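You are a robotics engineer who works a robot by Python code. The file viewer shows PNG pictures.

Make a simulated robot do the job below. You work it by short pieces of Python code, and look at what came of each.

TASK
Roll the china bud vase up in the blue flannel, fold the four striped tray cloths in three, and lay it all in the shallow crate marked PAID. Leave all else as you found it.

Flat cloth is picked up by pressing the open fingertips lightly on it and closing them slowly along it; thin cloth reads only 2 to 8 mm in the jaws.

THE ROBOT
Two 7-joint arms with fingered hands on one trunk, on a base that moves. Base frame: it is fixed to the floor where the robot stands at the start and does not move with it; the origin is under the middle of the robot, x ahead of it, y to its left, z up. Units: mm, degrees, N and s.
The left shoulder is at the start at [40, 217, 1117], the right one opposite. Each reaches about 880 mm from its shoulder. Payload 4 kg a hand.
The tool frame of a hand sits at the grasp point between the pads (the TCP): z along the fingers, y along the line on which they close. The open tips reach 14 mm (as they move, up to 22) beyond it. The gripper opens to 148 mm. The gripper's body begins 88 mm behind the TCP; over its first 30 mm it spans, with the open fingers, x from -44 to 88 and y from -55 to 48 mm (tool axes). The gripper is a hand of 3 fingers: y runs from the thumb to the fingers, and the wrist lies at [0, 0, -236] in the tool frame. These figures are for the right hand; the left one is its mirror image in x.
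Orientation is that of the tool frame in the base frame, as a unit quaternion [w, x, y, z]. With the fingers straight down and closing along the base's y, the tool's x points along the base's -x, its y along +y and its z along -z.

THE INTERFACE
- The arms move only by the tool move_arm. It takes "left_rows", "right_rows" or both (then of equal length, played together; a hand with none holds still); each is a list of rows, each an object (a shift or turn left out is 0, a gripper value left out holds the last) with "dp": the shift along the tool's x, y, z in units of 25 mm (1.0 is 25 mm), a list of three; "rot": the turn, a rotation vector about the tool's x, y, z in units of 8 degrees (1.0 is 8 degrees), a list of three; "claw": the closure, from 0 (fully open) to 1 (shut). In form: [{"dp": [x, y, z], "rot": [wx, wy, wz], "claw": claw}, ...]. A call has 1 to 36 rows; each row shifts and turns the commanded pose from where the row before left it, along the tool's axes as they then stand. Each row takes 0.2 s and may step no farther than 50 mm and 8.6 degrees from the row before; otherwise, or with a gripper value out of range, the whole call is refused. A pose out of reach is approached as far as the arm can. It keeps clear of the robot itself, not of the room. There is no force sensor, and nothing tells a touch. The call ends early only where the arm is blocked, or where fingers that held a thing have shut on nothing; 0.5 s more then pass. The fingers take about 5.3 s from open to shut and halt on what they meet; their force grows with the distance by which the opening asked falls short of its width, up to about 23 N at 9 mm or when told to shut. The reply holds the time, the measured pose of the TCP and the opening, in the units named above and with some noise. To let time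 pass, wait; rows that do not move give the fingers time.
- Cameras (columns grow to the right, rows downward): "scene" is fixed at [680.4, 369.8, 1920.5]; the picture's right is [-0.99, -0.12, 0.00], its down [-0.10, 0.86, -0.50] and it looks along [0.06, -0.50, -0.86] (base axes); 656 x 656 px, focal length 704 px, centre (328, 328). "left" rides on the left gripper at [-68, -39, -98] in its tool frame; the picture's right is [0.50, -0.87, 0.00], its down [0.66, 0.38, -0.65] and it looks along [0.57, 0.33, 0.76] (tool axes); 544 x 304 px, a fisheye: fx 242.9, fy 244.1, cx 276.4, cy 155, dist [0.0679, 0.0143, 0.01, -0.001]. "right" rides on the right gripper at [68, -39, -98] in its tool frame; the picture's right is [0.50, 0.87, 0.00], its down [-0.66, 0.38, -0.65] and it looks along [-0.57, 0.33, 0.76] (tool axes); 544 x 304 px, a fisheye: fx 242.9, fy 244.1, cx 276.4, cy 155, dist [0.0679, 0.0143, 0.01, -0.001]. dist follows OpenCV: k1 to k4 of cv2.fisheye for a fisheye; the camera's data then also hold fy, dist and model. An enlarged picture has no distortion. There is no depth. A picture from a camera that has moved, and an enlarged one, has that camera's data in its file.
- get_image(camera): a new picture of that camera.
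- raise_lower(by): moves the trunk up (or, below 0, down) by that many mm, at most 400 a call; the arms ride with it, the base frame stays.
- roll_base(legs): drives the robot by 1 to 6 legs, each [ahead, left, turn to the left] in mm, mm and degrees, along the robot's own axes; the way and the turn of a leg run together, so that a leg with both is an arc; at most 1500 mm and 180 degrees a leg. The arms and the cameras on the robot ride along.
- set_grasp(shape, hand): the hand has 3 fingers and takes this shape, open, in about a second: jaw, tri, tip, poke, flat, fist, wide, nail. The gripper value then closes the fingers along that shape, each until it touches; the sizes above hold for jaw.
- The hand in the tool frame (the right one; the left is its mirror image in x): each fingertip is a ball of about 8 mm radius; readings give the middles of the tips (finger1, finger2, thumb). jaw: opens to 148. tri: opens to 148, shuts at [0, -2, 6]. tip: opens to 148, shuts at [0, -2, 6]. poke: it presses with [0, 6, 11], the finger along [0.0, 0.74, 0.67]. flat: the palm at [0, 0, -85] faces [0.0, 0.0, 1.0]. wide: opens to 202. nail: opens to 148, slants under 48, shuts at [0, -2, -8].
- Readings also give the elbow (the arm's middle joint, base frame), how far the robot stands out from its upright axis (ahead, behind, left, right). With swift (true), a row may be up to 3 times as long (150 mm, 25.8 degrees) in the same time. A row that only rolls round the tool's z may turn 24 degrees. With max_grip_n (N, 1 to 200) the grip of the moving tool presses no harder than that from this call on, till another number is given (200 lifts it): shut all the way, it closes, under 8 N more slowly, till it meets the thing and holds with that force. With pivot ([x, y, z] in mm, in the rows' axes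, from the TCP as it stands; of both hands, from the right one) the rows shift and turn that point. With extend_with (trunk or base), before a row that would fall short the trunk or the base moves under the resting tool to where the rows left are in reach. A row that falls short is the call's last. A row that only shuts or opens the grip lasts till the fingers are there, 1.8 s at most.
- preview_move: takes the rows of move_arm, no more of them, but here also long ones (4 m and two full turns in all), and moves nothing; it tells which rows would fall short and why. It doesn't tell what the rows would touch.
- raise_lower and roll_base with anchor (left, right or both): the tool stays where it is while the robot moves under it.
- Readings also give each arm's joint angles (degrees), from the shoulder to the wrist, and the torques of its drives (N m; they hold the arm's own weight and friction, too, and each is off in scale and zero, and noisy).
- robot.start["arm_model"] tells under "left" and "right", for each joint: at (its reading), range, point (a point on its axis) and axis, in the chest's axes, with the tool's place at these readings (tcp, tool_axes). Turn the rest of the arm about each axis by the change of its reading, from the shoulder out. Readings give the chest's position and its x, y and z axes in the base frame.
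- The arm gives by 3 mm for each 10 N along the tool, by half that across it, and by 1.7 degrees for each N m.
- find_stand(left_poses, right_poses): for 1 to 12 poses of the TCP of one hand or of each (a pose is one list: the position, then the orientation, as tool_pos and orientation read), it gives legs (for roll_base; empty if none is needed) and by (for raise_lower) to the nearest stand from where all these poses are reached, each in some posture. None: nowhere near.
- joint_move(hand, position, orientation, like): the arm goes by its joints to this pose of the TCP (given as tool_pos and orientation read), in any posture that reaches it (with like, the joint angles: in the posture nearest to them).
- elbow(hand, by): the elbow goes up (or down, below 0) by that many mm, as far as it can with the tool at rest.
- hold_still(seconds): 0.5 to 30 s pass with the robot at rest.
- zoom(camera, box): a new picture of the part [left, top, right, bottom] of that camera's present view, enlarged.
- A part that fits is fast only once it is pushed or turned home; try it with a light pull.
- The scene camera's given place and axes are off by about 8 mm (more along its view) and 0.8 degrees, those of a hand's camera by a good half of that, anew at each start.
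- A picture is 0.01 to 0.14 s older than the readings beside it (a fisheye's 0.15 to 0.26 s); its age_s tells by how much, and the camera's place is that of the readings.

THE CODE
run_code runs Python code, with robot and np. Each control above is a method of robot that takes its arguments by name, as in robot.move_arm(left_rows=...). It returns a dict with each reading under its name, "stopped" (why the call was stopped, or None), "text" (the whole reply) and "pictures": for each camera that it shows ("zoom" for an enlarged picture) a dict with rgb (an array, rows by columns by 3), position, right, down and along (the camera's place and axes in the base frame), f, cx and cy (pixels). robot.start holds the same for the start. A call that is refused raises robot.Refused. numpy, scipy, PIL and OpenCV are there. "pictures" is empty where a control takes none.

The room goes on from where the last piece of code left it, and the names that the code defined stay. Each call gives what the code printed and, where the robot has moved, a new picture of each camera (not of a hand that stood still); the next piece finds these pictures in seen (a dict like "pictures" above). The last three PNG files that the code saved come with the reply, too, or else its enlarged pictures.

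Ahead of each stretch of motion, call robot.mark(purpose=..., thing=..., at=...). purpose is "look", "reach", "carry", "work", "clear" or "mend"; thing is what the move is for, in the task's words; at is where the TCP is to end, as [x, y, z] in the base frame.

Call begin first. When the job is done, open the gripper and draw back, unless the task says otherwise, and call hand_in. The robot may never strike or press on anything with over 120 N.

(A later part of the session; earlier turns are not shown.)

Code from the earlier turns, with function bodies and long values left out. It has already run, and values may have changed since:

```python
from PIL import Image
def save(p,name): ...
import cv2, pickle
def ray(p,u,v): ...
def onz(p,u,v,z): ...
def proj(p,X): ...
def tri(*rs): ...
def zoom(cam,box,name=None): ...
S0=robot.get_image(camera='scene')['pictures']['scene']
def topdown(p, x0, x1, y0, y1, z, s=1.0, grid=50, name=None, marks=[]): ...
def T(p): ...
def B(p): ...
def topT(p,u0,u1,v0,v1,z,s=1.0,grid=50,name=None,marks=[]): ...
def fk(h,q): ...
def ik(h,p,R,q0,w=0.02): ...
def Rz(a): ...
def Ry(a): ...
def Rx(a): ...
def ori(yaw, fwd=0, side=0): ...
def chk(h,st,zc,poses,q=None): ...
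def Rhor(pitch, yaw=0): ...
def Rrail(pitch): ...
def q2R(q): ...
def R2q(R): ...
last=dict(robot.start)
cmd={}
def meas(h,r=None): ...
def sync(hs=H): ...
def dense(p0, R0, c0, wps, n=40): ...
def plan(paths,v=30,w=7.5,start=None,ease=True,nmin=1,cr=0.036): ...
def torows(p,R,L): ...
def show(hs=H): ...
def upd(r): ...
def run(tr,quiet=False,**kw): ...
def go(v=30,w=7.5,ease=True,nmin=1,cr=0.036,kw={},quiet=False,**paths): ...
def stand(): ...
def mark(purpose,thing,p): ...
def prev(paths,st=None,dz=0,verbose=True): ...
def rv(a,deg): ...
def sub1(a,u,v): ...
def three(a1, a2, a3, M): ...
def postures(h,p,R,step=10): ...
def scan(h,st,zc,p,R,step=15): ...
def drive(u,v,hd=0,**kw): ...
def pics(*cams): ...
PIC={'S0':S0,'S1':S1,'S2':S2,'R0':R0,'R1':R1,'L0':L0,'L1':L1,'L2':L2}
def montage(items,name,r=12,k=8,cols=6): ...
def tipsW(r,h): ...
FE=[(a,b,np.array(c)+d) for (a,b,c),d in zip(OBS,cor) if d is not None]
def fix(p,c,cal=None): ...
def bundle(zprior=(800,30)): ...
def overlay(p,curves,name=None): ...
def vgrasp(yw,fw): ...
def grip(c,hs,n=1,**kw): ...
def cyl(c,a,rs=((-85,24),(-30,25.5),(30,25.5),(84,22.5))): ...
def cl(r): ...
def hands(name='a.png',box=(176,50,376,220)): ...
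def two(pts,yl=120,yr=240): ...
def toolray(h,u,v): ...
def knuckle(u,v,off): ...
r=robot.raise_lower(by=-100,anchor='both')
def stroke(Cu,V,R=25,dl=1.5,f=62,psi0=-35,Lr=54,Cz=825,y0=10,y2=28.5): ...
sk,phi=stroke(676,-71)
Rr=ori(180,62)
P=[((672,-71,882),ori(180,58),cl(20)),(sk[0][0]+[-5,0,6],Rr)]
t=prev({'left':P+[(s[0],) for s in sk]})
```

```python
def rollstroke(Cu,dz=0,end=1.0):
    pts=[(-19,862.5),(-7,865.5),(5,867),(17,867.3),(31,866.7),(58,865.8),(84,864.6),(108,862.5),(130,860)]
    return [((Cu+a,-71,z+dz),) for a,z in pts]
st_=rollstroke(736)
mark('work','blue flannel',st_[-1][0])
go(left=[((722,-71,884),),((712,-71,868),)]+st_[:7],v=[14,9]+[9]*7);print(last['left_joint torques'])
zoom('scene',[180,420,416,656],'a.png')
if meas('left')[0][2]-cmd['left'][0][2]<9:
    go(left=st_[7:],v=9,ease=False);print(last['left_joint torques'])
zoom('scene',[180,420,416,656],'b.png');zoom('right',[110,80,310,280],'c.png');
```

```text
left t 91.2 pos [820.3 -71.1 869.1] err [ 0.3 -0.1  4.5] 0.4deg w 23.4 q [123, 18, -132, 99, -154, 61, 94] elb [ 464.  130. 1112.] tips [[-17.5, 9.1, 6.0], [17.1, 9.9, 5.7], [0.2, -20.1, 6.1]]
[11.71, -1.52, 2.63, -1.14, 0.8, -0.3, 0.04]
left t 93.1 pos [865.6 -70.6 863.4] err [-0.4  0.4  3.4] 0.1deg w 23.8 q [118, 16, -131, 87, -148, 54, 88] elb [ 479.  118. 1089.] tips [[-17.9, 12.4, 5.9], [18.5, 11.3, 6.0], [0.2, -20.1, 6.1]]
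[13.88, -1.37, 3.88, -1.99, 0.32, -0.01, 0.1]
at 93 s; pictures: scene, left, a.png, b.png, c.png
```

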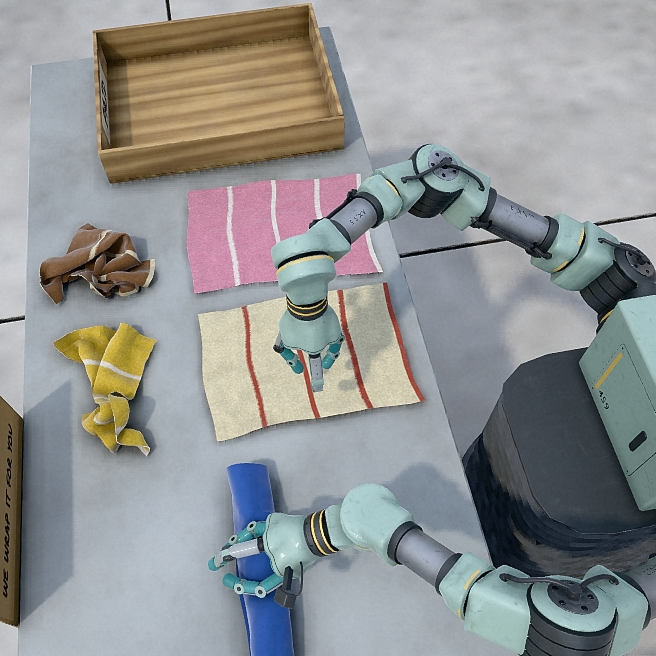

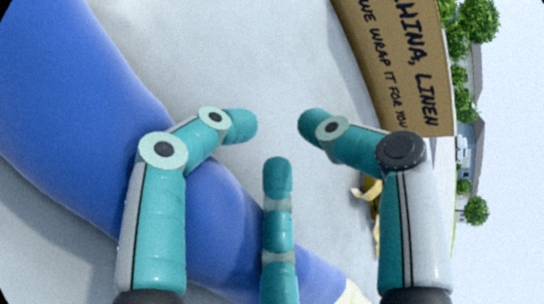

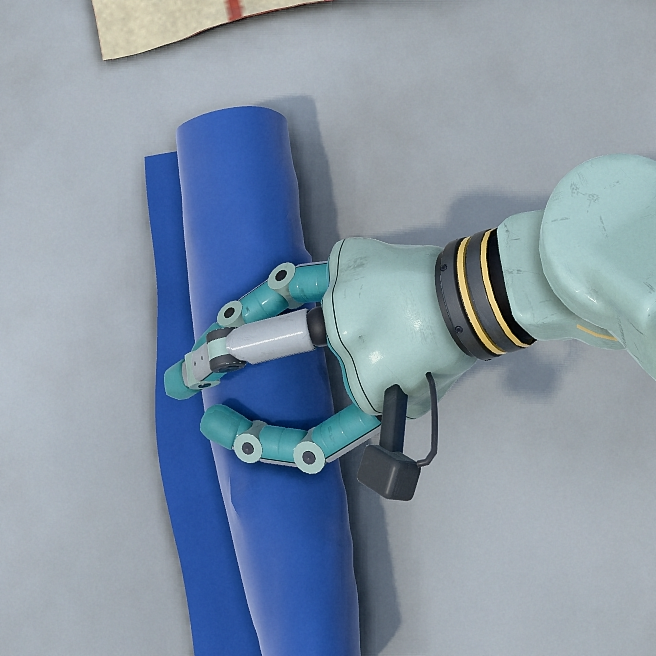

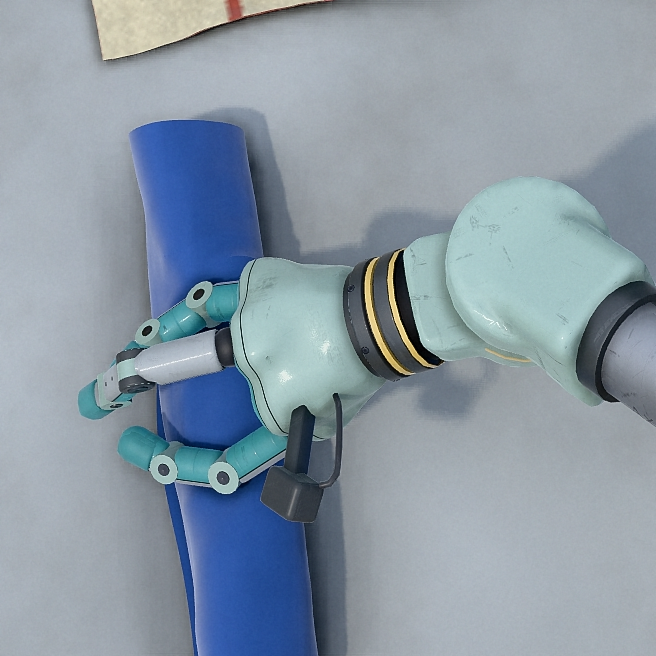

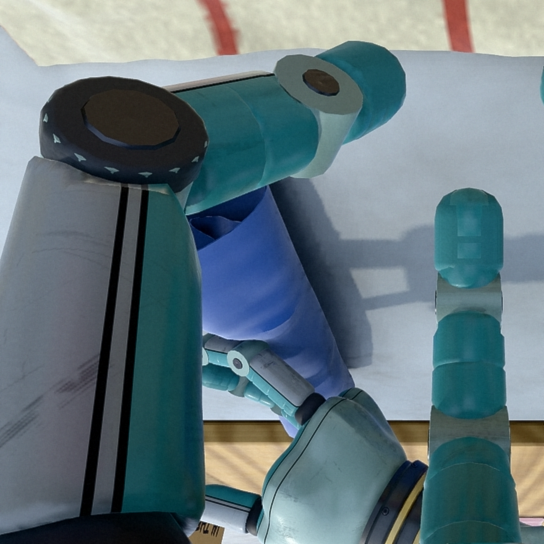

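```python
mark('work','blue flannel',(806,-71,886))
go(left=[((862,-71,880),),((808,-71,888),)],v=14)
PIC['S7'],PIC['L7']=pics('scene','left')
topT(fix(PIC['S7'],'S'),700,940,-260,120,826,s=2.4,grid=20,name='b.png');zoom('right',[110,80,310,280],'c.png');
```

```text
left t 95.2 pos [808.2 -70.7 887.7] err [ 0.2  0.3 -0.3] 0.4deg w 23.4 q [126, 18, -132, 102, -151, 62, 93] elb [ 452.  134. 1128.] tips [[-17.0, 11.4, 6.3], [17.2, 10.9, 5.3], [0.2, -20.1, 6.1]]
at 95 s; pictures: scene, left, b.png, c.png
```

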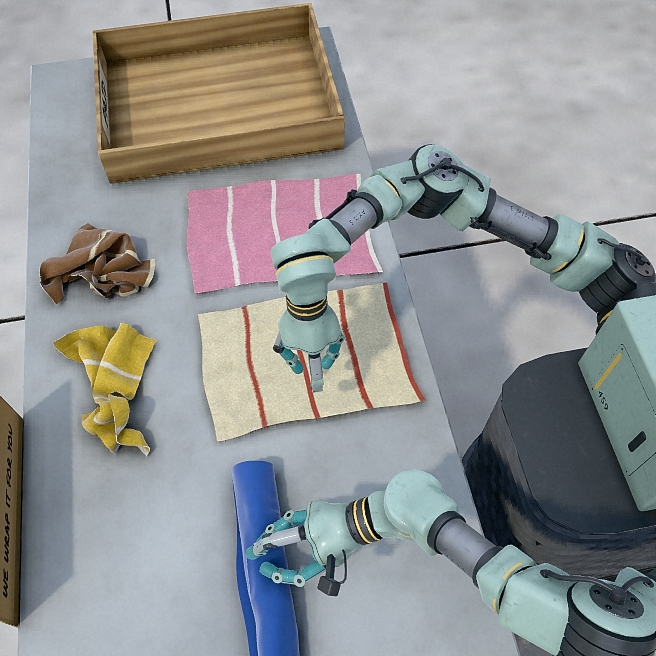

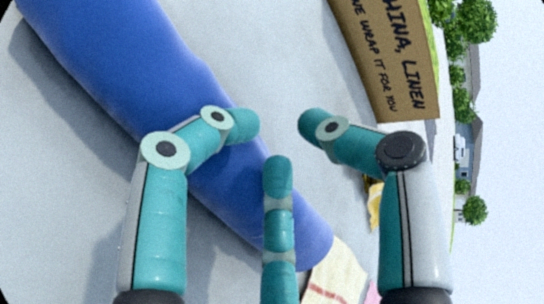

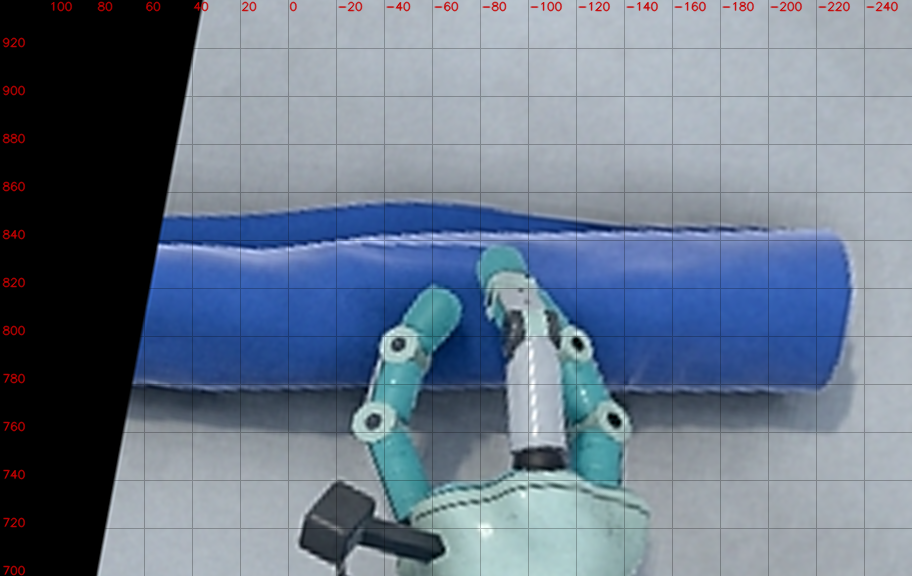

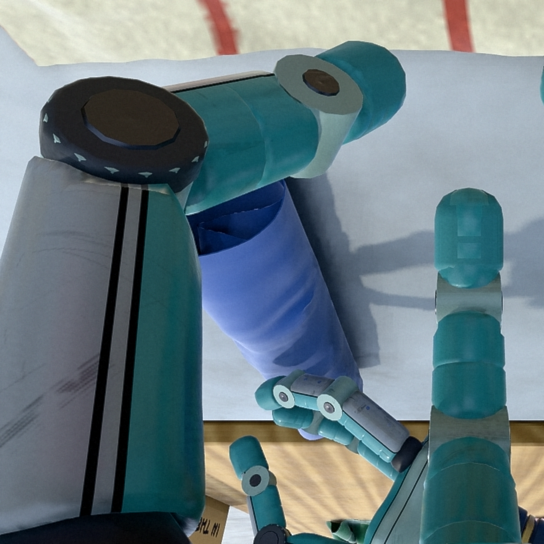

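```python
st_=rollstroke(810,dz=0.5)[:5]+[((853,-71,867),)]
mark('work','blue flannel',st_[-1][0])
go(left=[((794,-71,884),),((785,-71,869),)]+st_,v=[14,9]+[9]*6);print(last['left_joint torques'])
PIC['S8']=pics('scene')[0]
zc=zoom('scene',[80,0,360,200],'a.png')
Image.fromarray(np.hstack([cv2.resize(np.array(PIC[n]['rgb'])[280:656,440:656],None,fx=2.5,fy=2.5,interpolation=cv2.INTER_CUBIC) for n in('S2','S8')])).save('b.png')
zoom('scene',[160,440,376,656],'c.png');
```

```text
left t 98.3 pos [852.5 -71.  869.2] err [-0.5  0.   2.2] 0.4deg w 23.4 q [120, 17, -131, 91, -150, 56, 90] elb [ 473.  122. 1098.] tips [[-16.9, 8.9, 6.1], [17.7, 9.1, 6.2], [0.2, -20.1, 6.1]]
[15.05, -0.9, 3.74, -2.2, 0.29, -0.1, -0.07]
at 98 s; pictures: scene, left, a.png, b.png, c.png
```

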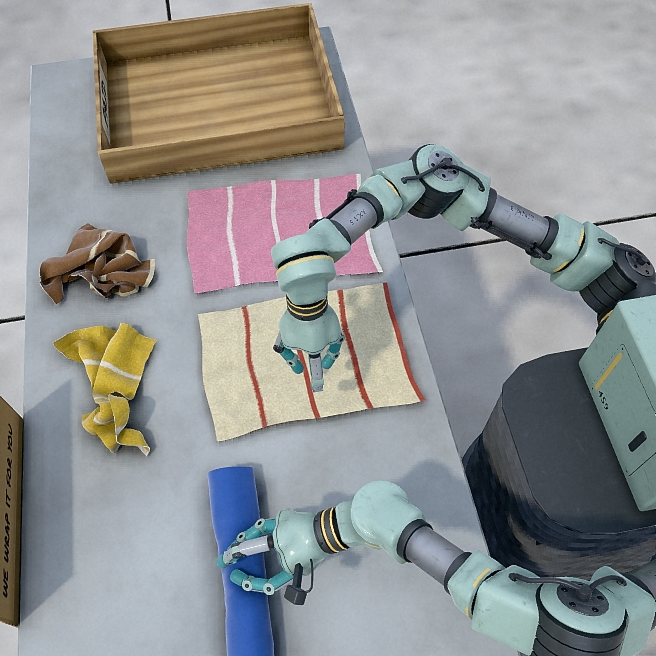

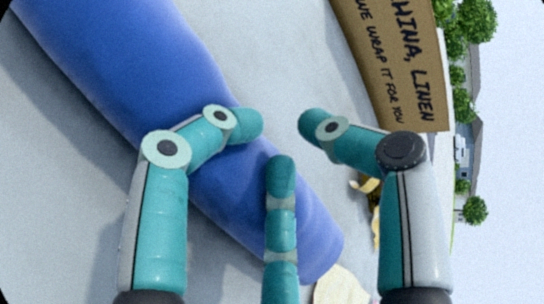

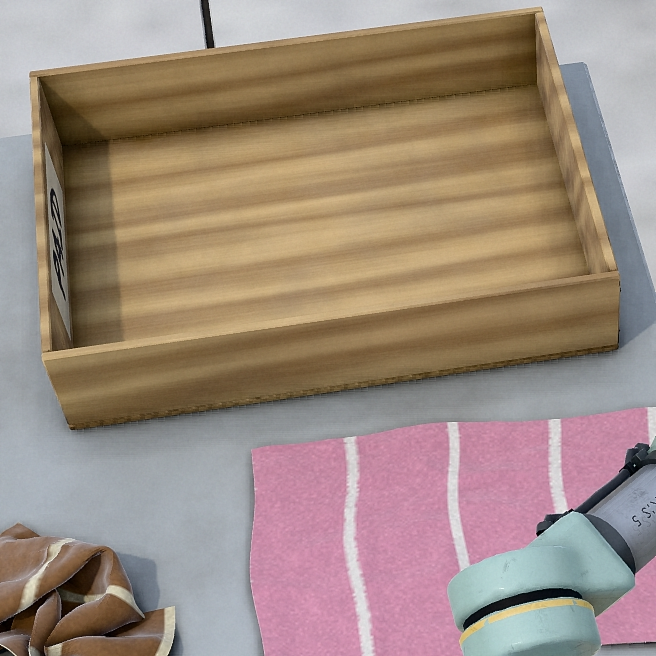

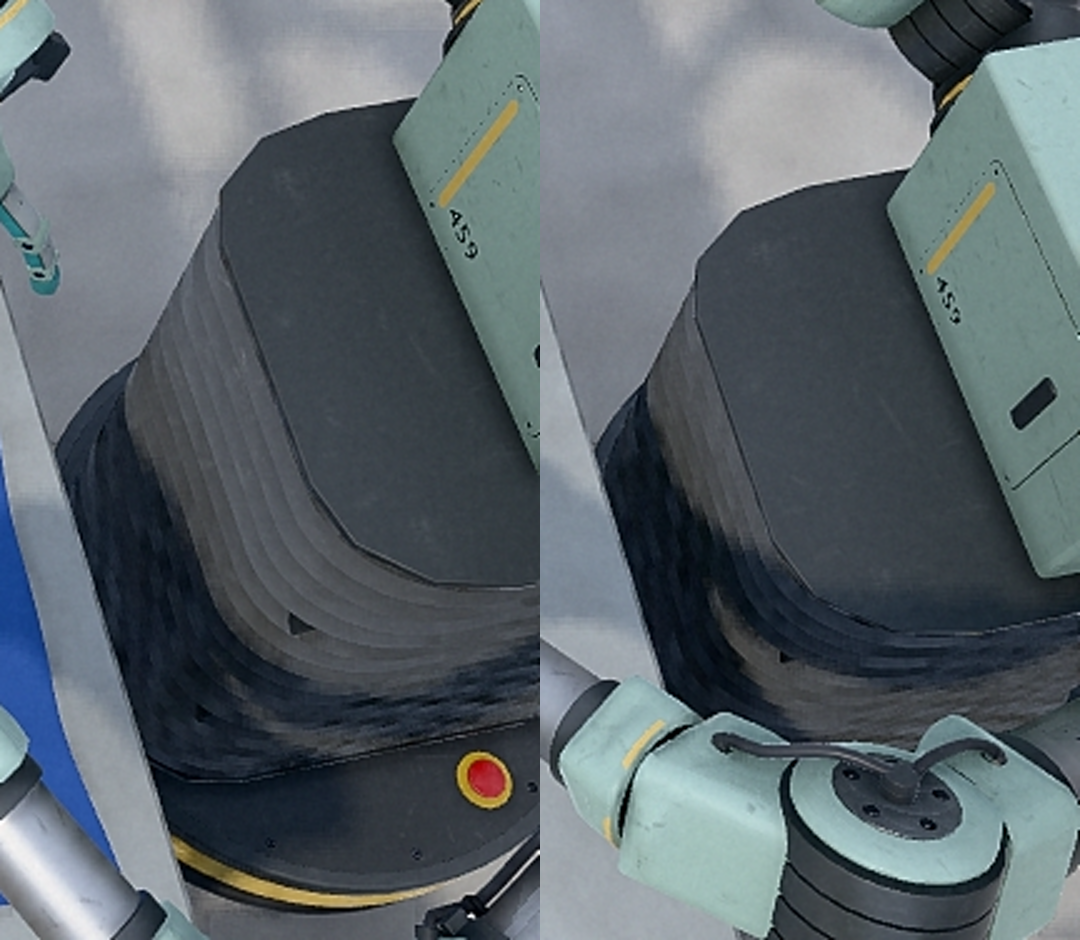

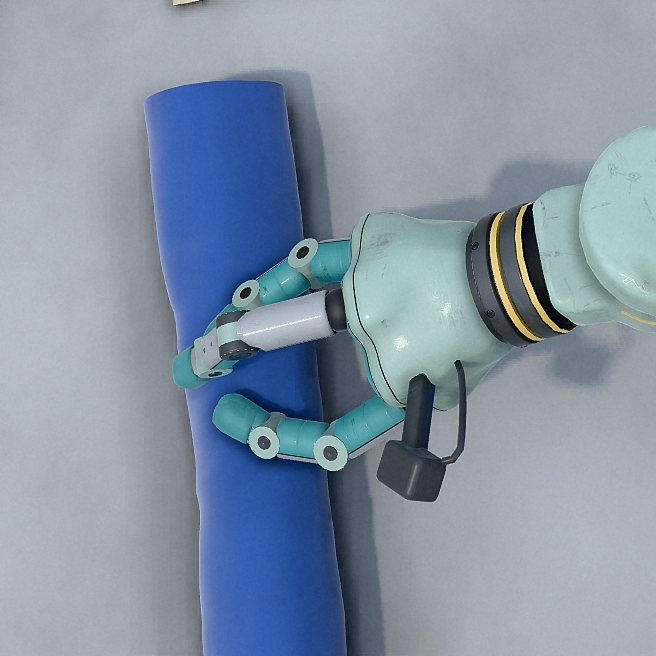

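```python
Sf=fix(S0,'S');zcf=fix(zc,'S')
for a,b in[((220,190),(698-540,261)),((262,138),(741-540,213)),((353,542),(814-540,596))]:
    o,d=ray(Sf,440+a[0]/2.5,280+a[1]/2.5);o2,d2=ray(Sf,440+b[0]/2.5,280+b[1]/2.5)
    X,e=tri((o,d),(o2+[0,0,100],d2));print('plate',T(X)-[114,-178,0],e)
for bot,tp in[((71,430),(42,354)),((618,348),(619,271))]:
    b=onz(zcf,*bot,800);o,d=ray(zcf,*tp);t=((b-o)[:2]@d[:2])/(d[:2]@d[:2]);print('crate',T(b),T(o+t*d))
for n,uv in[('FLin',(50,350)),('NLin',(610,271)),('NRin',(535,12)),('FRin',(39,77))]: print(n,T(onz(zcf,*uv,895)))
for z in(805,808,812): print(z,T(onz(zcf,536,85,z)),T(onz(zcf,64,145,z)))
topT(fix(PIC['S8'],'S'),700,940,-260,120,826,s=2.4,grid=20,name='b.png');
```

```text
plate [ 332.4   -8.9 1161.6] [np.float64(5.95471253418436), np.float64(5.954712534184225)]
plate [ 290.8  -44.8 1134.7] [np.float64(5.09513059573358), np.float64(5.095130595733507)]
plate [ 366.   190.6 1256. ] [np.float64(2.9644584674494787), np.float64(2.964458467449584)]
crate [1024.7 -893.3  800. ] [1023.  -893.8  894.2]
crate [ 527.5 -897.6  800. ] [ 527.6 -897.7  893.4]
FLin [1016.  -896.3  895. ]
NLin [ 535.6 -897.5  895. ]
NRin [  541.1 -1254.    895. ]
FRin [ 1017.9 -1250.2   895. ]
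805 [  541.5 -1263.2   805. ] [ 1019.2 -1264.8   805. ]
808 [  542.1 -1259.4   808. ] [ 1018.5 -1261.    808. ]
812 [  542.8 -1254.3   812. ] [ 1017.5 -1255.9   812. ]
at 98 s; pictures: b.png
```

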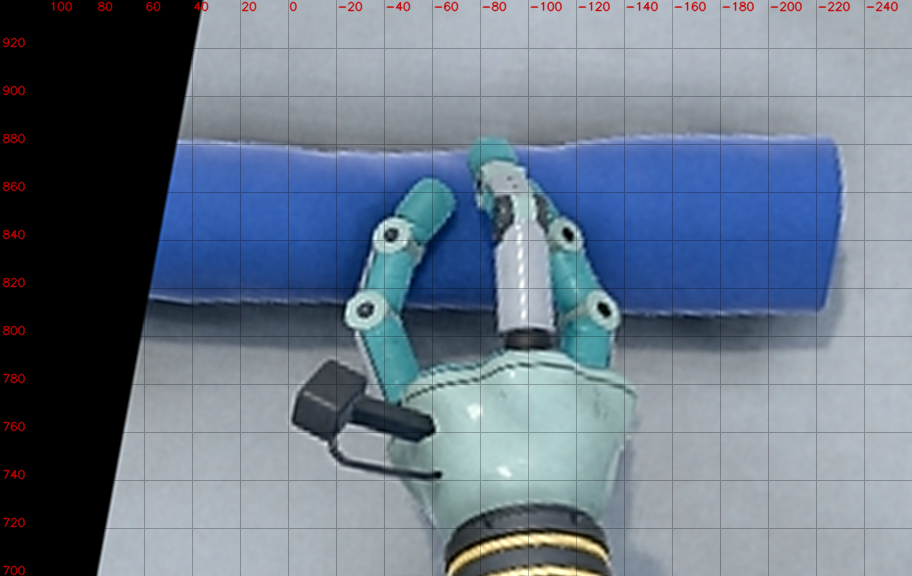

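```python
for z in(500,600,700,800,900):
    print(z,[ (T(onz(Sf,440+a/2.5,280+b/2.5,z))-[114,-178,0]).round() for a,b in[(220,238),(310,485),(262,138),(437,582)]])
f=20;Rg=ori(180,f);AX=np.array([843,-71,828.])
g=AX+12.5*Rg[:,1]-3*Rg[:,2];print(g)
print(prev({'left':[((850,-71,895),ori(180,50)),(g-62*Rg[:,2]+4*Rg[:,1],Rg),(g,Rg),(g+[-20,0,150],Rg)]}))
```

```text
500 [array([  81., -256.,  500.]), array([ 80., -24., 500.]), array([  11., -346.,  500.]), array([  7.,  71., 500.])]
600 [array([ 120., -214.,  600.]), array([119.,   1., 600.]), array([  54., -298.,  600.]), array([ 51.,  90., 600.])]
700 [array([ 159., -172.,  700.]), array([158.,  27., 700.]), array([  98., -250.,  700.]), array([ 95., 109., 700.])]
800 [array([ 197., -130.,  800.]), array([197.,  52., 800.]), array([ 142., -202.,  800.]), array([139., 128., 800.])]
900 [array([236., -88., 900.]), array([235.,  78., 900.]), array([ 185., -154.,  900.]), array([183., 147., 900.])]
[830.2 -71.  826.5]
every row is in reach
every row is in reach
at 98 s; pictures: scene
```

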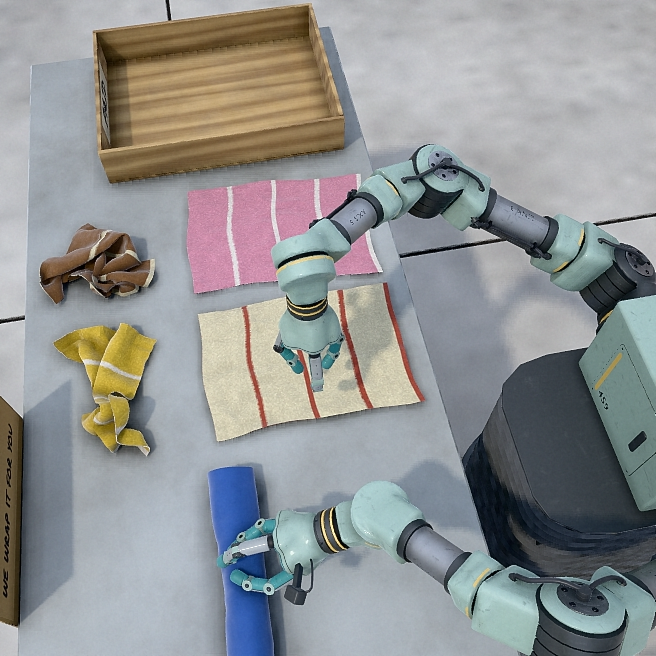

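```python
print(last['chest position'],last['trunk travel left (down, up)'])
Image.fromarray(np.hstack([cv2.resize(np.array(PIC[n]['rgb'])[120:304,a:a+240],None,fx=2.5,fy=2.5,interpolation=cv2.INTER_CUBIC) for n,a in(('L4',280),('R4',160))])).save('a.png')
X,e=tri(ray(fix(PIC['L4'],'L'),330,200),ray(fix(PIC['R4'],'R'),186,200));print(T(X)-[114,-178,0],e)
X,e=tri(ray(fix(PIC['L4'],'L'),330,200),ray(Sf,560,529));print(T(X)-[114,-178,0],e)
X,e=tri(ray(fix(PIC['R4'],'R'),186,200),ray(Sf,560,529));print(T(X)-[114,-178,0],e)
```

```text
[166.2, -136.6, 935.1] [-107.0, 398.0]
[173.1 143.3 706.9] [np.float64(3.3651753894044707), np.float64(3.365175389404408)]
[205.8 137.4 728.2] [np.float64(14.113622600531581), np.float64(14.113622600531661)]
[211.3 124.6 740.4] [np.float64(1.216167407961287), np.float64(1.216167407961258)]
at 98 s; pictures: a.png
```

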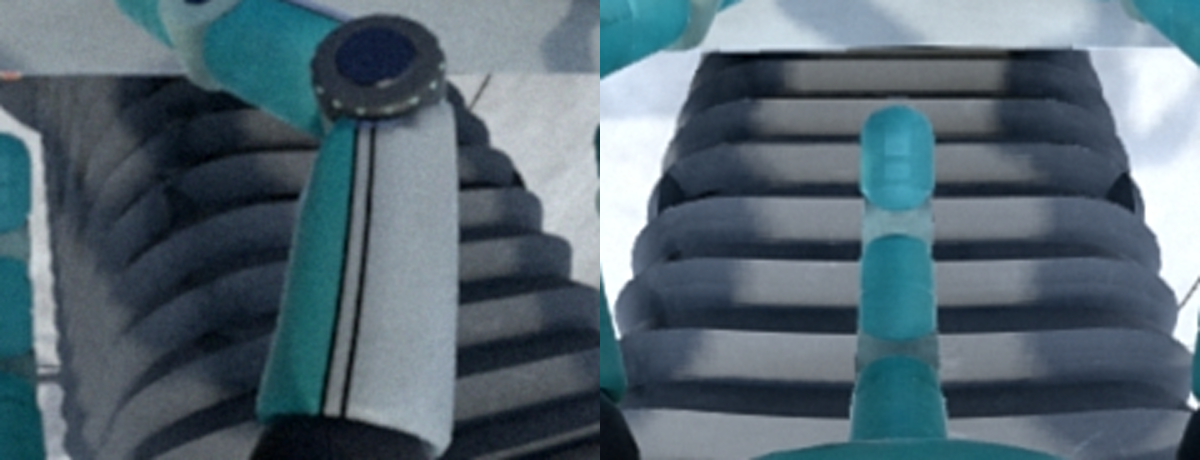

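```python
g=np.array([844,-71,829.])+15.5*Rg[:,1]-3*Rg[:,2];print(g)
mark('reach','china bud vase in the blue flannel',g)
go(left=[((849,-71,893),ori(180,54),cl(32)),(g-62*Rg[:,2],Rg,cl(68)),(g,Rg)],v=[12,15,12],cr=0.04)
zoom('scene',[160,440,376,656],'c.png');
```

```text
[828.4 -71.  826.5]
left t 103.4 pos [828.5 -71.1 827.5] err [ 0.1 -0.1  1. ] 0.3deg w 120.0 q [113, 8, -123, 51, -88, 79, 15] elb [ 497.   64. 1066.] tips [[-57.6, 34.6, 6.2], [59.3, 33.7, 6.4], [0.6, -68.5, 6.0]]
at 103 s; pictures: scene, left, c.png
```

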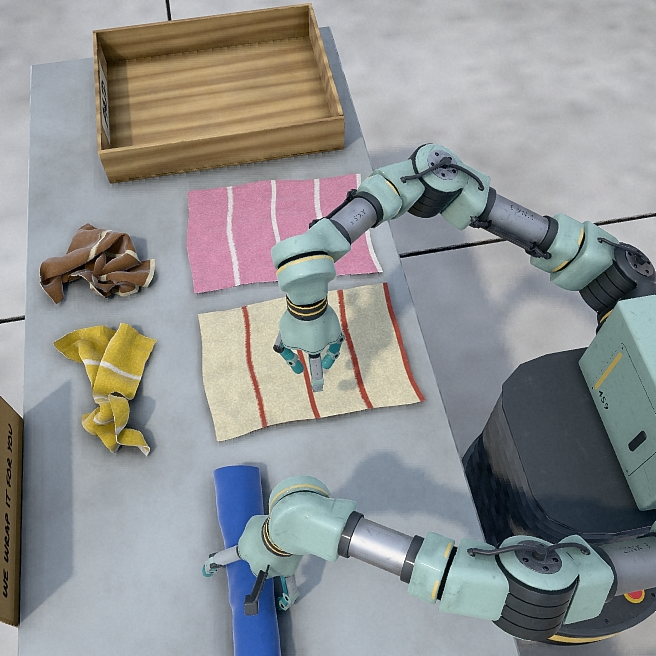

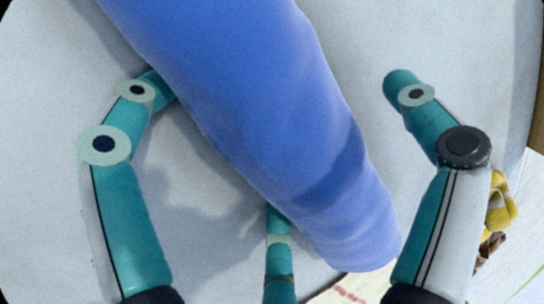

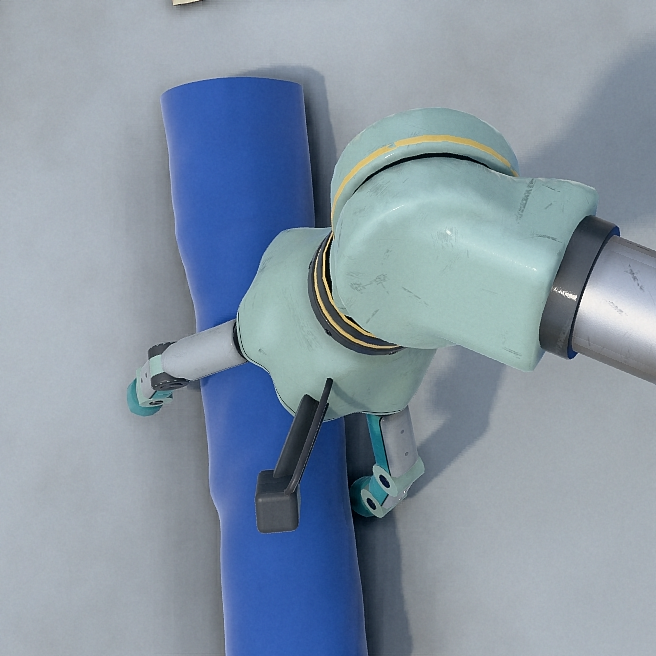

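```python
run({'left':[(*cmd['left'],1.0)]*2},max_grip_n=13)
w=last['left_grip_width']
if w>45:
    mark('carry','china bud vase in the blue flannel',(800,-71,980))
    go(left=[(g+[-2,0,45],)],v=10)
zoom('scene',[160,440,376,656],'c.png');zoom('right',[110,80,310,280],'b.png');
```

```text
left t 110.0 pos [827.7 -71.4 826.1] err [-0.7 -0.4 -0.4] 0.3deg w 48.3 q [113, 8, -123, 52, -88, 79, 15] elb [ 498.   66. 1066.] tips [[-9.1, 5.7, 7.7], [7.2, 6.0, 5.9], [-0.5, -56.9, 5.9]]
left t 112.0 pos [826.4 -70.8 871.4] err [ 0.   0.2 -0.1] 0.3deg w 48.3 q [116, 6, -123, 47, -87, 85, 9] elb [ 491.   55. 1085.] tips [[-9.1, 5.7, 7.7], [7.2, 6.0, 5.9], [-0.5, -56.9, 5.9]]
at 112 s; pictures: scene, left, c.png, b.png
```

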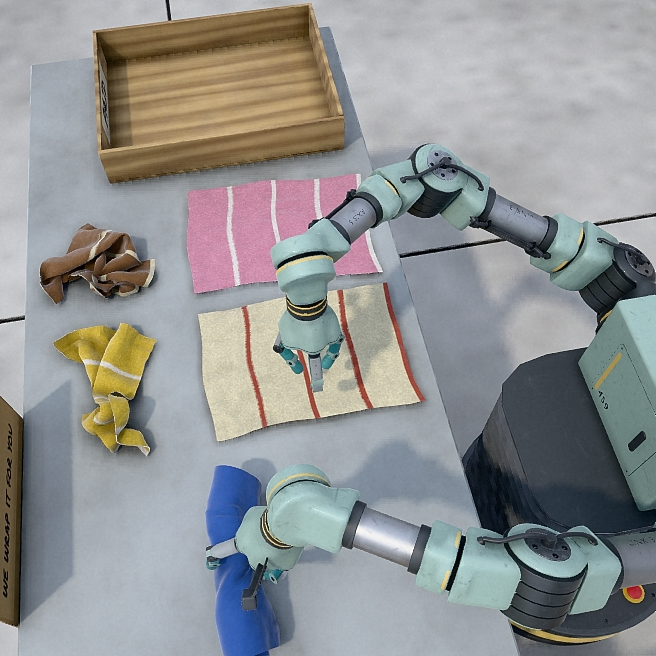

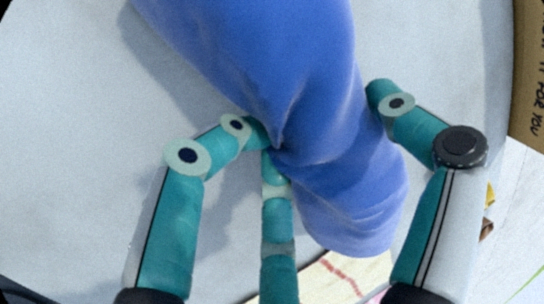

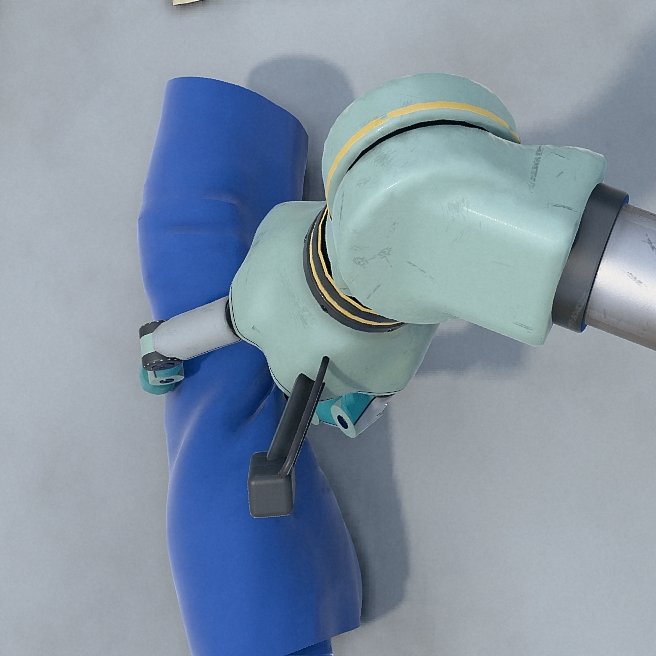

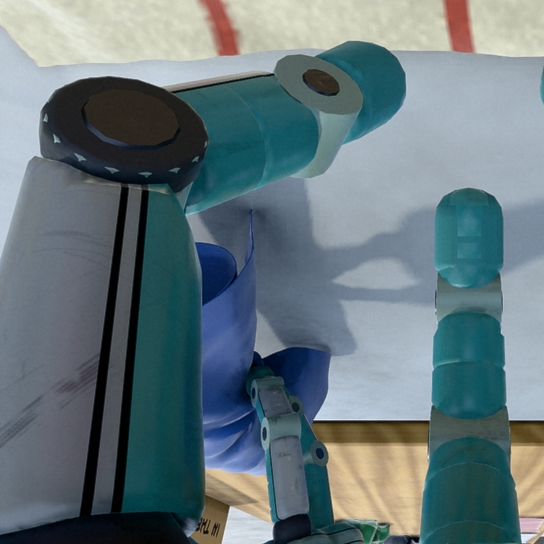

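```python
mark('carry','china bud vase in the blue flannel',(917,-1013,1011))
r=robot.raise_lower(by=140);upd(r);sync();show()
zoom('scene',[140,420,376,656],'a.png');zoom('left',[60,0,484,304],'b.png');
```

```text
left t 114.8 pos [ 826.6  -71.2 1011.3] err [0. 0. 0.] 0.0deg w 48.3 q [117, 6, -124, 47, -85, 84, 10] elb [ 490.   56. 1227.] tips [[-9.1, 5.7, 7.7], [7.2, 6.0, 5.9], [-0.5, -56.9, 5.9]]
right t 114.8 pos [ 689.5 -340.  1040.1] err [0. 0. 0.] 0.0deg w 33.9 q [116, 29, -101, 71, -96, 111, 36] elb [ 459. -546. 1219.] tips [[23.0, 12.6, 6.0], [-21.6, 12.8, 6.0], [0.3, -26.1, 5.5]]
at 115 s; pictures: scene, right, left, a.png, b.png
```

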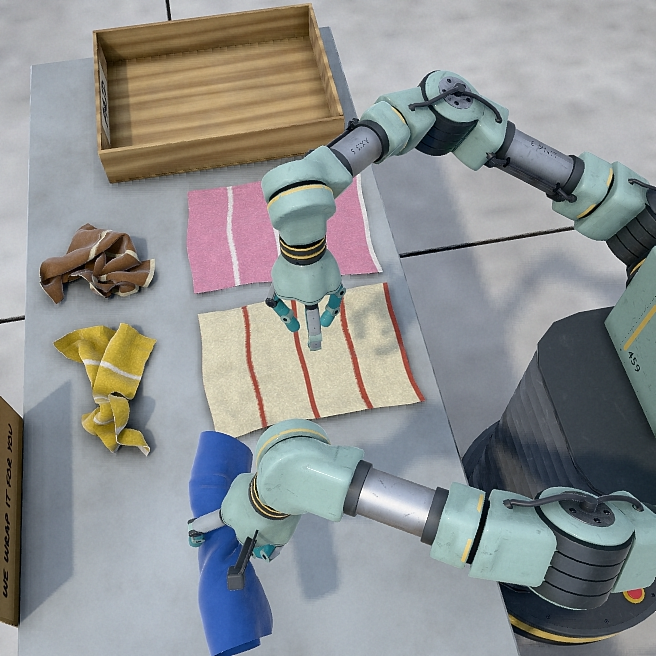

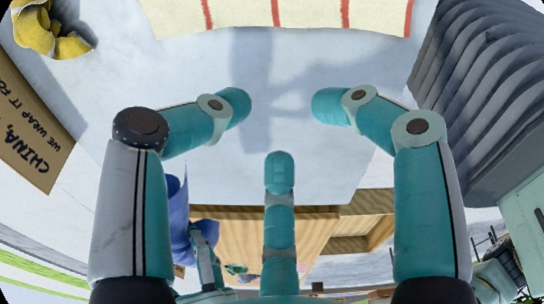

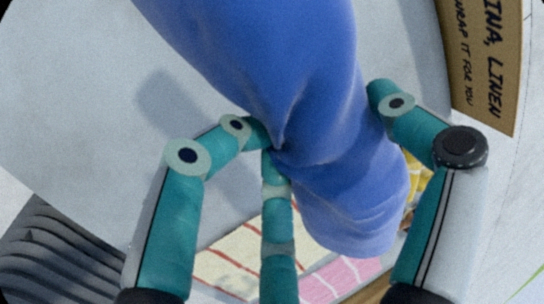

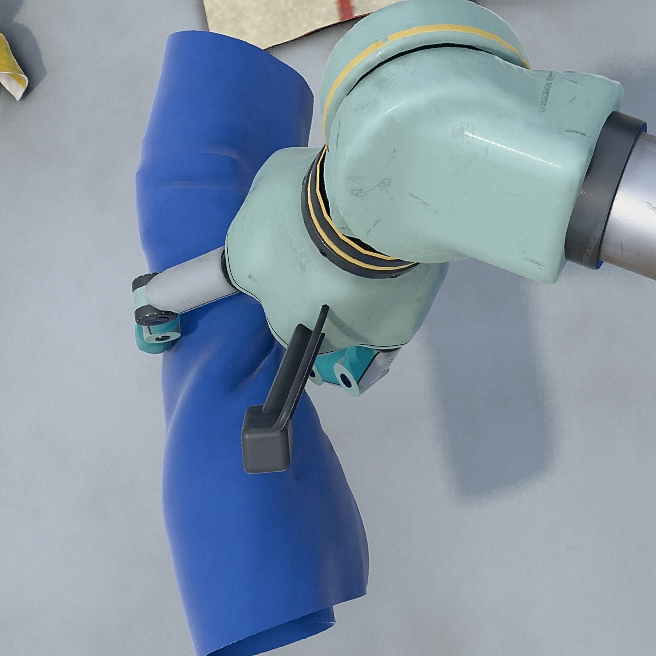

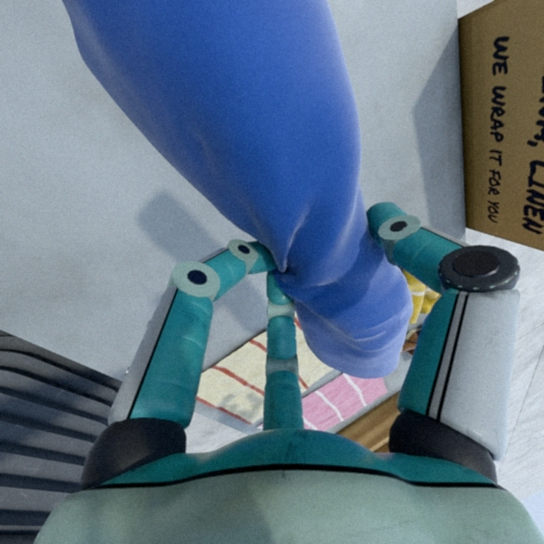

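```python
drive(205,-1125);show()
PIC['S9'],PIC['L9'],PIC['R9']=pics('scene','left','right')
a=topT(fix(PIC['L9'],'L'),480,1100,-1350,-800,894,s=1,grid=50);b=topT(fix(PIC['R9'],'R'),480,1100,-1350,-800,894,s=1,grid=50);Image.fromarray(np.hstack([a,b])).save('a.png')
```

```text
stand [  204.2 -1121.1    -0.3] [780.0, 280.0, 310.0, 440.0]
left t 141.7 pos [  916.4 -1019.9  1012. ] err [0. 0. 0.] 0.0deg w 48.3 q [117, 6, -124, 47, -85, 84, 9] elb [ 580. -891. 1227.] tips [[-9.1, 5.7, 7.7], [7.2, 6.0, 5.9], [-0.5, -56.9, 5.9]]
right t 141.7 pos [  776.8 -1288.7  1040.6] err [0. 0. 0.] 0.0deg w 33.9 q [116, 29, -101, 71, -96, 111, 36] elb [  545. -1494.  1220.] tips [[23.0, 12.6, 6.0], [-21.6, 12.8, 6.0], [0.3, -26.1, 5.5]]
at 142 s; pictures: scene, right, left, a.png
```

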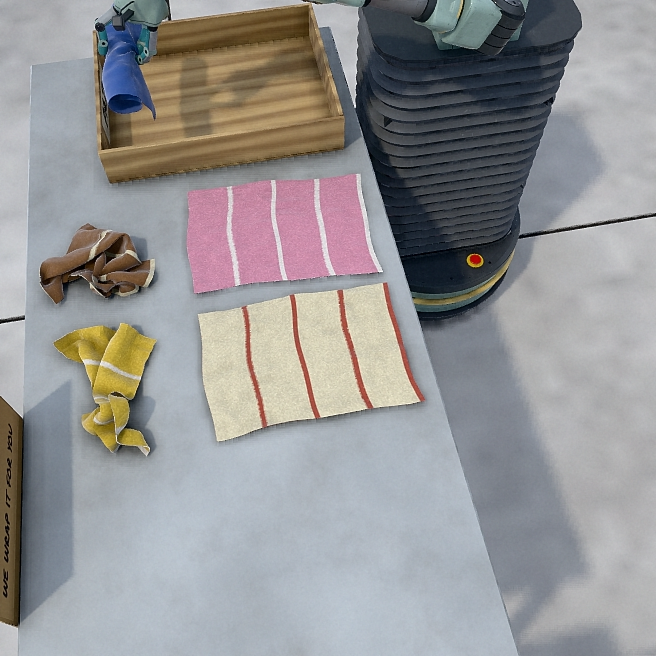

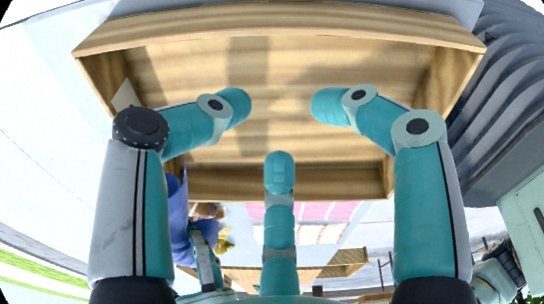

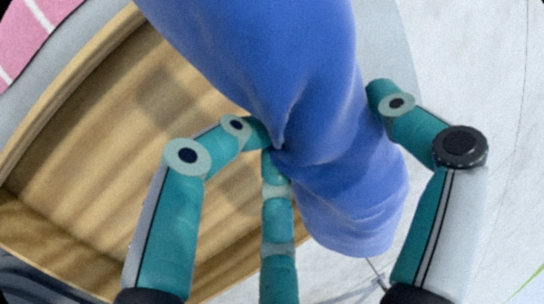

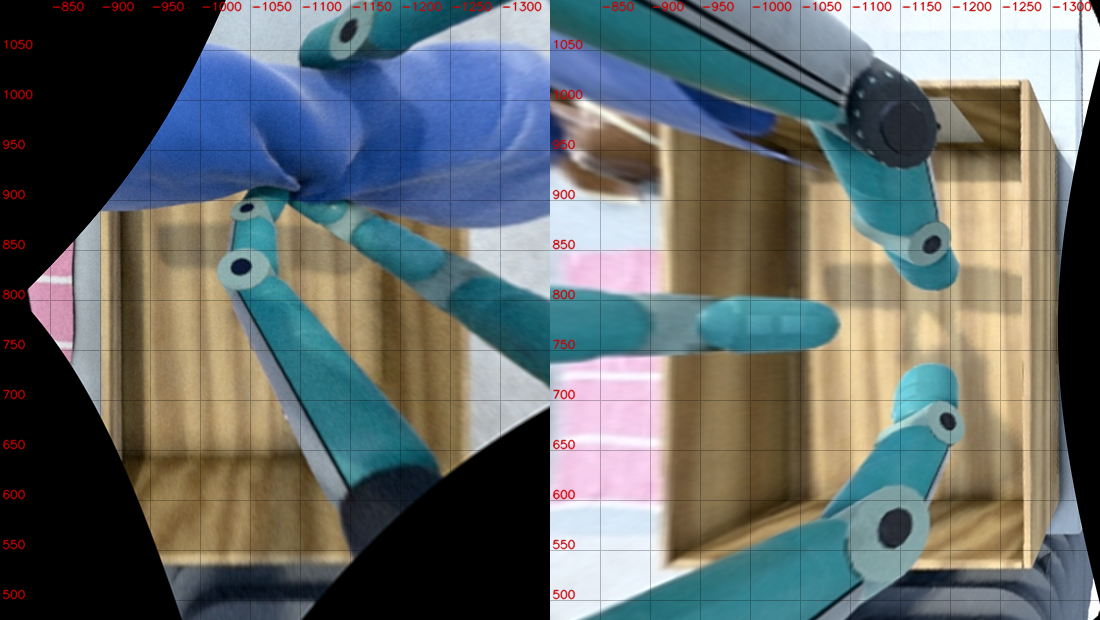

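```python
O2=[('kFR','S0',(92.5,30.5)),('kNR','S0',(311,3)),('kNL','S0',(344,115.5)),('kFL','S0',(97.5,150.5)),('gNR','S0',(308.5,36)),('gFR','S0',(107,61.5)),
('kFR','R9',(72,53)),('kNR','R9',(487,49)),('kNL','R9',(393,198)),('gNR','R9',(437,47)),('gFR','R9',(123,52)),('gNL','R9',(381,163)),('gNL','L9',(3,187)),('pNR','S0',(360,173.5)),('tNR','S0',(329.5,26.5)),('tNR','R9',(484,5))]
montage(O2,'a.png',r=16,k=6)
Image.fromarray(cv2.resize(np.array(PIC['R9']['rgb']),None,fx=2.4,fy=2.4,interpolation=cv2.INTER_CUBIC)).save('b.png')
```

```text
at 142 s; pictures: a.png, b.png
```

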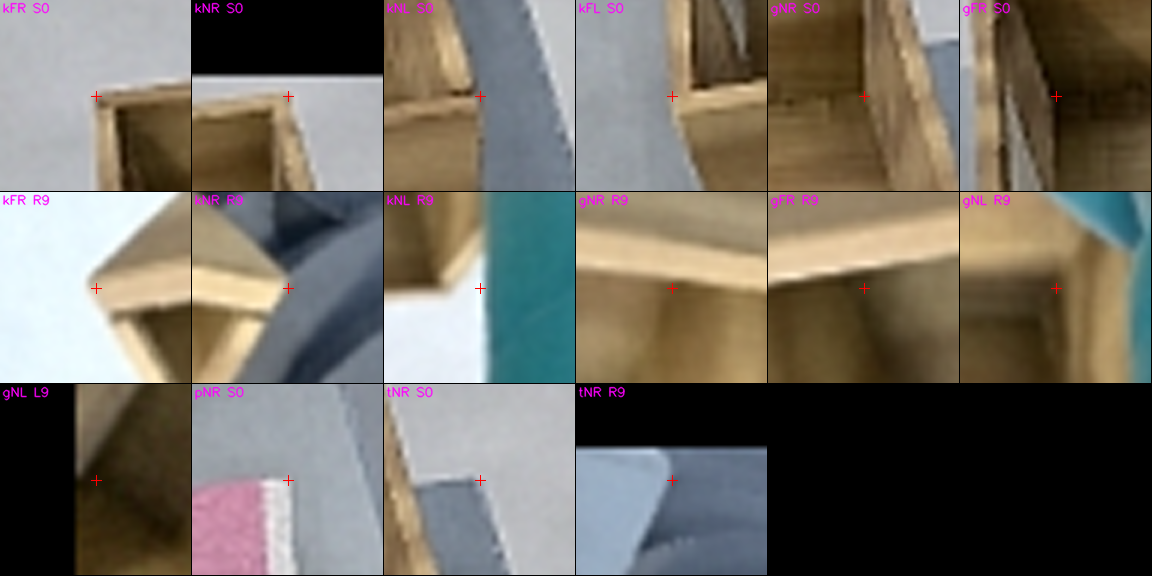

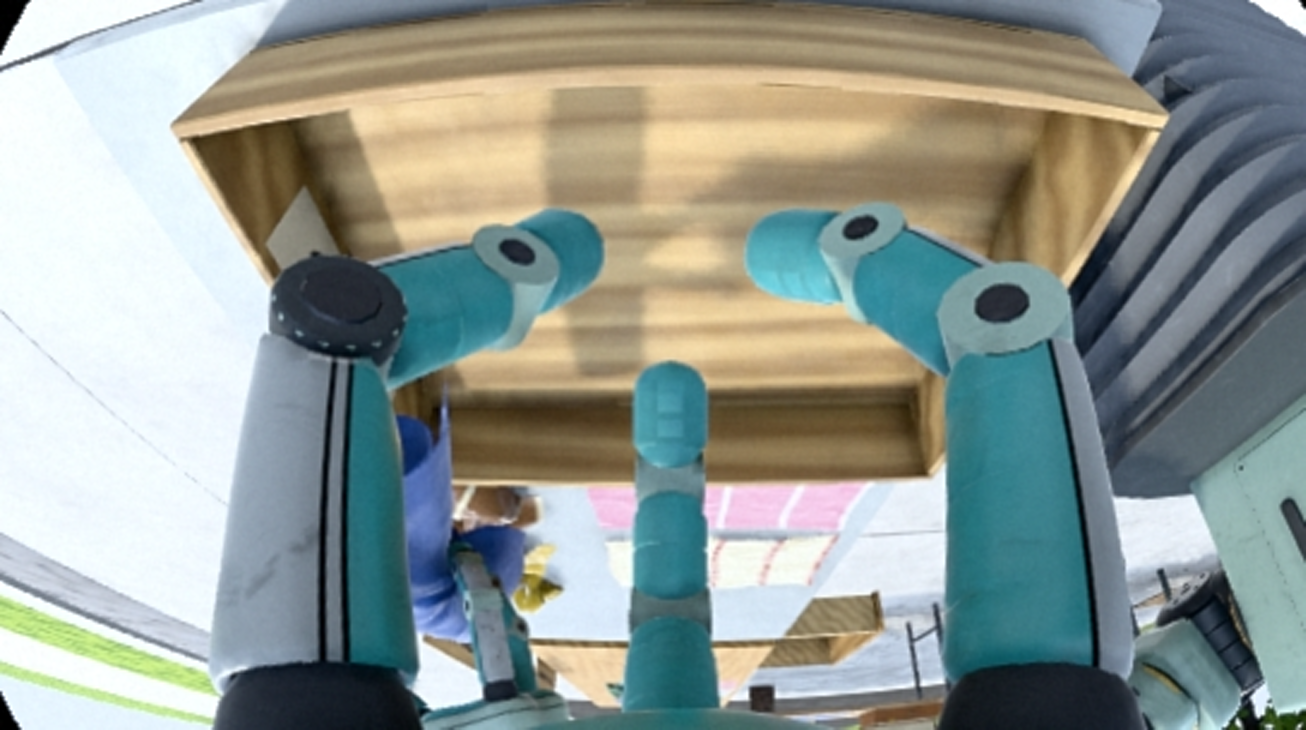

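```python
FE+=[('kFR','S0',np.array([92.3,30.5])),('kNR','S0',np.array([311,2.6])),('kNL','S0',np.array([343.8,115.3])),
('kFR','R9',np.array([70.3,52.])),('kNR','R9',np.array([487.3,47.5])),('kNL','R9',np.array([387.7,199.])),('tNR','S0',np.array([329.3,26.2])),('tNR','R9',np.array([483.8,1.5])),
('pNR','S0',np.array([360.2,173.3])),('pNR','R9',np.array([364,201.5])),('cFR','S0',np.array([198.3,314.2])),('cFR','R9',np.array([253,225.5]))]
FE=[f for f in FE if f[0] not in('pNR','cFR')]
PT=bundle((800,0.8))
Sf=fix(S0,'S');zcf=fix(zc,'S')
zr_=PT['kNR'][2]
for n,uv in[('FLin',(50,350)),('NLin',(610,271)),('NRin',(535,12)),('FRin',(39,77))]: print(n,T(onz(zcf,*uv,zr_)))
for z in(805,808,812): print(z,T(onz(zcf,536,85,z)),T(onz(zcf,64,145,z)))
print(T(onz(zcf,71,430,800)),T(onz(zcf,618,348,800)))
zoom('scene',[80,0,200,140],'a.png');
```

```text
S [7.95, 5.24, -6.0, -0.2, -0.0, 0.61]
R [-1.65, 6.72, 3.92, 0.19, -0.03, -0.15]
L [-1.43, 1.44, -1.66, 0.34, 0.07, 0.16]
table z 800.2 +- 0.7 rms 0.6340253632421787
{'cFL': array([ 863.4, -286.2,  803.8]), 'cNL': array([ 502. , -294.6,  804.1]), 'fFL': array([865.9,  82.4, 802.1]), 'fFR': array([ 864.7, -220. ,  802. ]), 'fNL': array([500.8,  88. , 802.4]), 'fNR': array([ 501.3, -214.2,  802.8]), 'kFR': array([ 1028.7, -1276.3,   887.8]), 'kNL': array([ 527.3, -906.6,  890.4]), 'kNR': array([  529.1, -1280.2,   890.1]), 'pFL': array([ 876.5, -589.8,  802.8]), 'tNL': array([467.5, 244.3, 800.2]), 'tNR': array([  482.1, -1310.8,   799.3])}
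[ 0.2  0.7 -0.   0.  -0.  -0.1 -0.3  0.3 -0.6 -0.2  0.4  0.2  0.6 -0.4  0.5  1.3 -0.4  0.6 -0.1 -0.4  0.7  0.5 -0.7 -0.5 -0.2 -0.6 -1.6 -0.4  0.6 -1.4 -0.4
 -0.2 -0.1  0.5  0.  -0.5  0.1 -0.1 -0.1  0.1  0.1  0.1 -0.4  0.8  0.2 -0.3  0.9  0.5  0.7 -0.8 -0.9  0.6 -0.6  0.1 -0.5 -0.1  1.4  0.3 -0.3 -1.3 -0.   0.5
  1.5 -2.2  0.7  1.3 -0.6  0.2  0.5 -0.2  0.5 -1.5 -0.5  0.4 -0.2  0.3  0.1 -0.4 -1.4 -0.4  0.   1.3  0.5  0.9  0.3 -0.4 -0.   0.8  0.2  0.1  0.3 -1.2 -0.2
  0.2 -0.  -0.2  0.1 -0.7 -0.2  0.9]
FLin [1017.5 -905.   890.1]
NLin [ 533.  -908.1  890.1]
NRin [  537.8 -1271.    890.1]
FRin [ 1019.8 -1264.4   890.1]
805 [  538.9 -1273.2   805. ] [ 1019.2 -1272.4   805. ]
808 [  539.5 -1269.3   808. ] [ 1018.5 -1268.5   808. ]
812 [  540.3 -1264.2   812. ] [ 1017.5 -1263.4   812. ]
[1024.5 -897.2  800. ] [ 525.5 -903.3  800. ]
at 142 s; pictures: a.png
```

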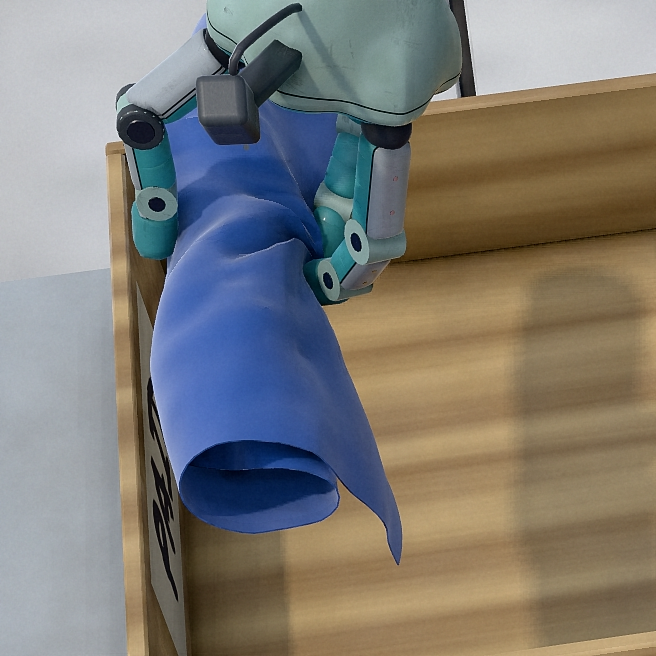

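```python
zt_=fix(zoom('scene',[80,0,200,140]),'S');o,d=ray(zt_,398,563);o,d=T(o),T(d);print('tail corner',o+d*(-872-o[1])/d[1]-meas('left')[0])
Rg=ori(180,20);VC=-1092
P=[((926,VC+8,965),Rg),((928,VC,925),),((926,VC,872),),((905,VC,850),),((884,VC,838),)]
t=prev({'left':P})
if 'every' in t:
    mark('carry','china bud vase in the blue flannel',(884,VC,834))
    go(left=P[:2],v=[20,15])
    zoom('scene',[80,0,240,160],'a.png');zoom('right',[60,30,300,270],'b.png');
```

```text
tail corner [-21.6 147.9 -35.9]
every row is in reach
left t 144.7 pos [  927.2 -1092.    924.3] err [-0.8 -0.  -0.7] 0.1deg w 48.3 q [107, -3, -124, 39, -87, 78, 16] elb [ 598. -951. 1166.] tips [[-9.1, 5.7, 7.7], [7.2, 6.0, 5.9], [-0.5, -56.9, 5.9]]
at 145 s; pictures: scene, left, a.png, b.png
```

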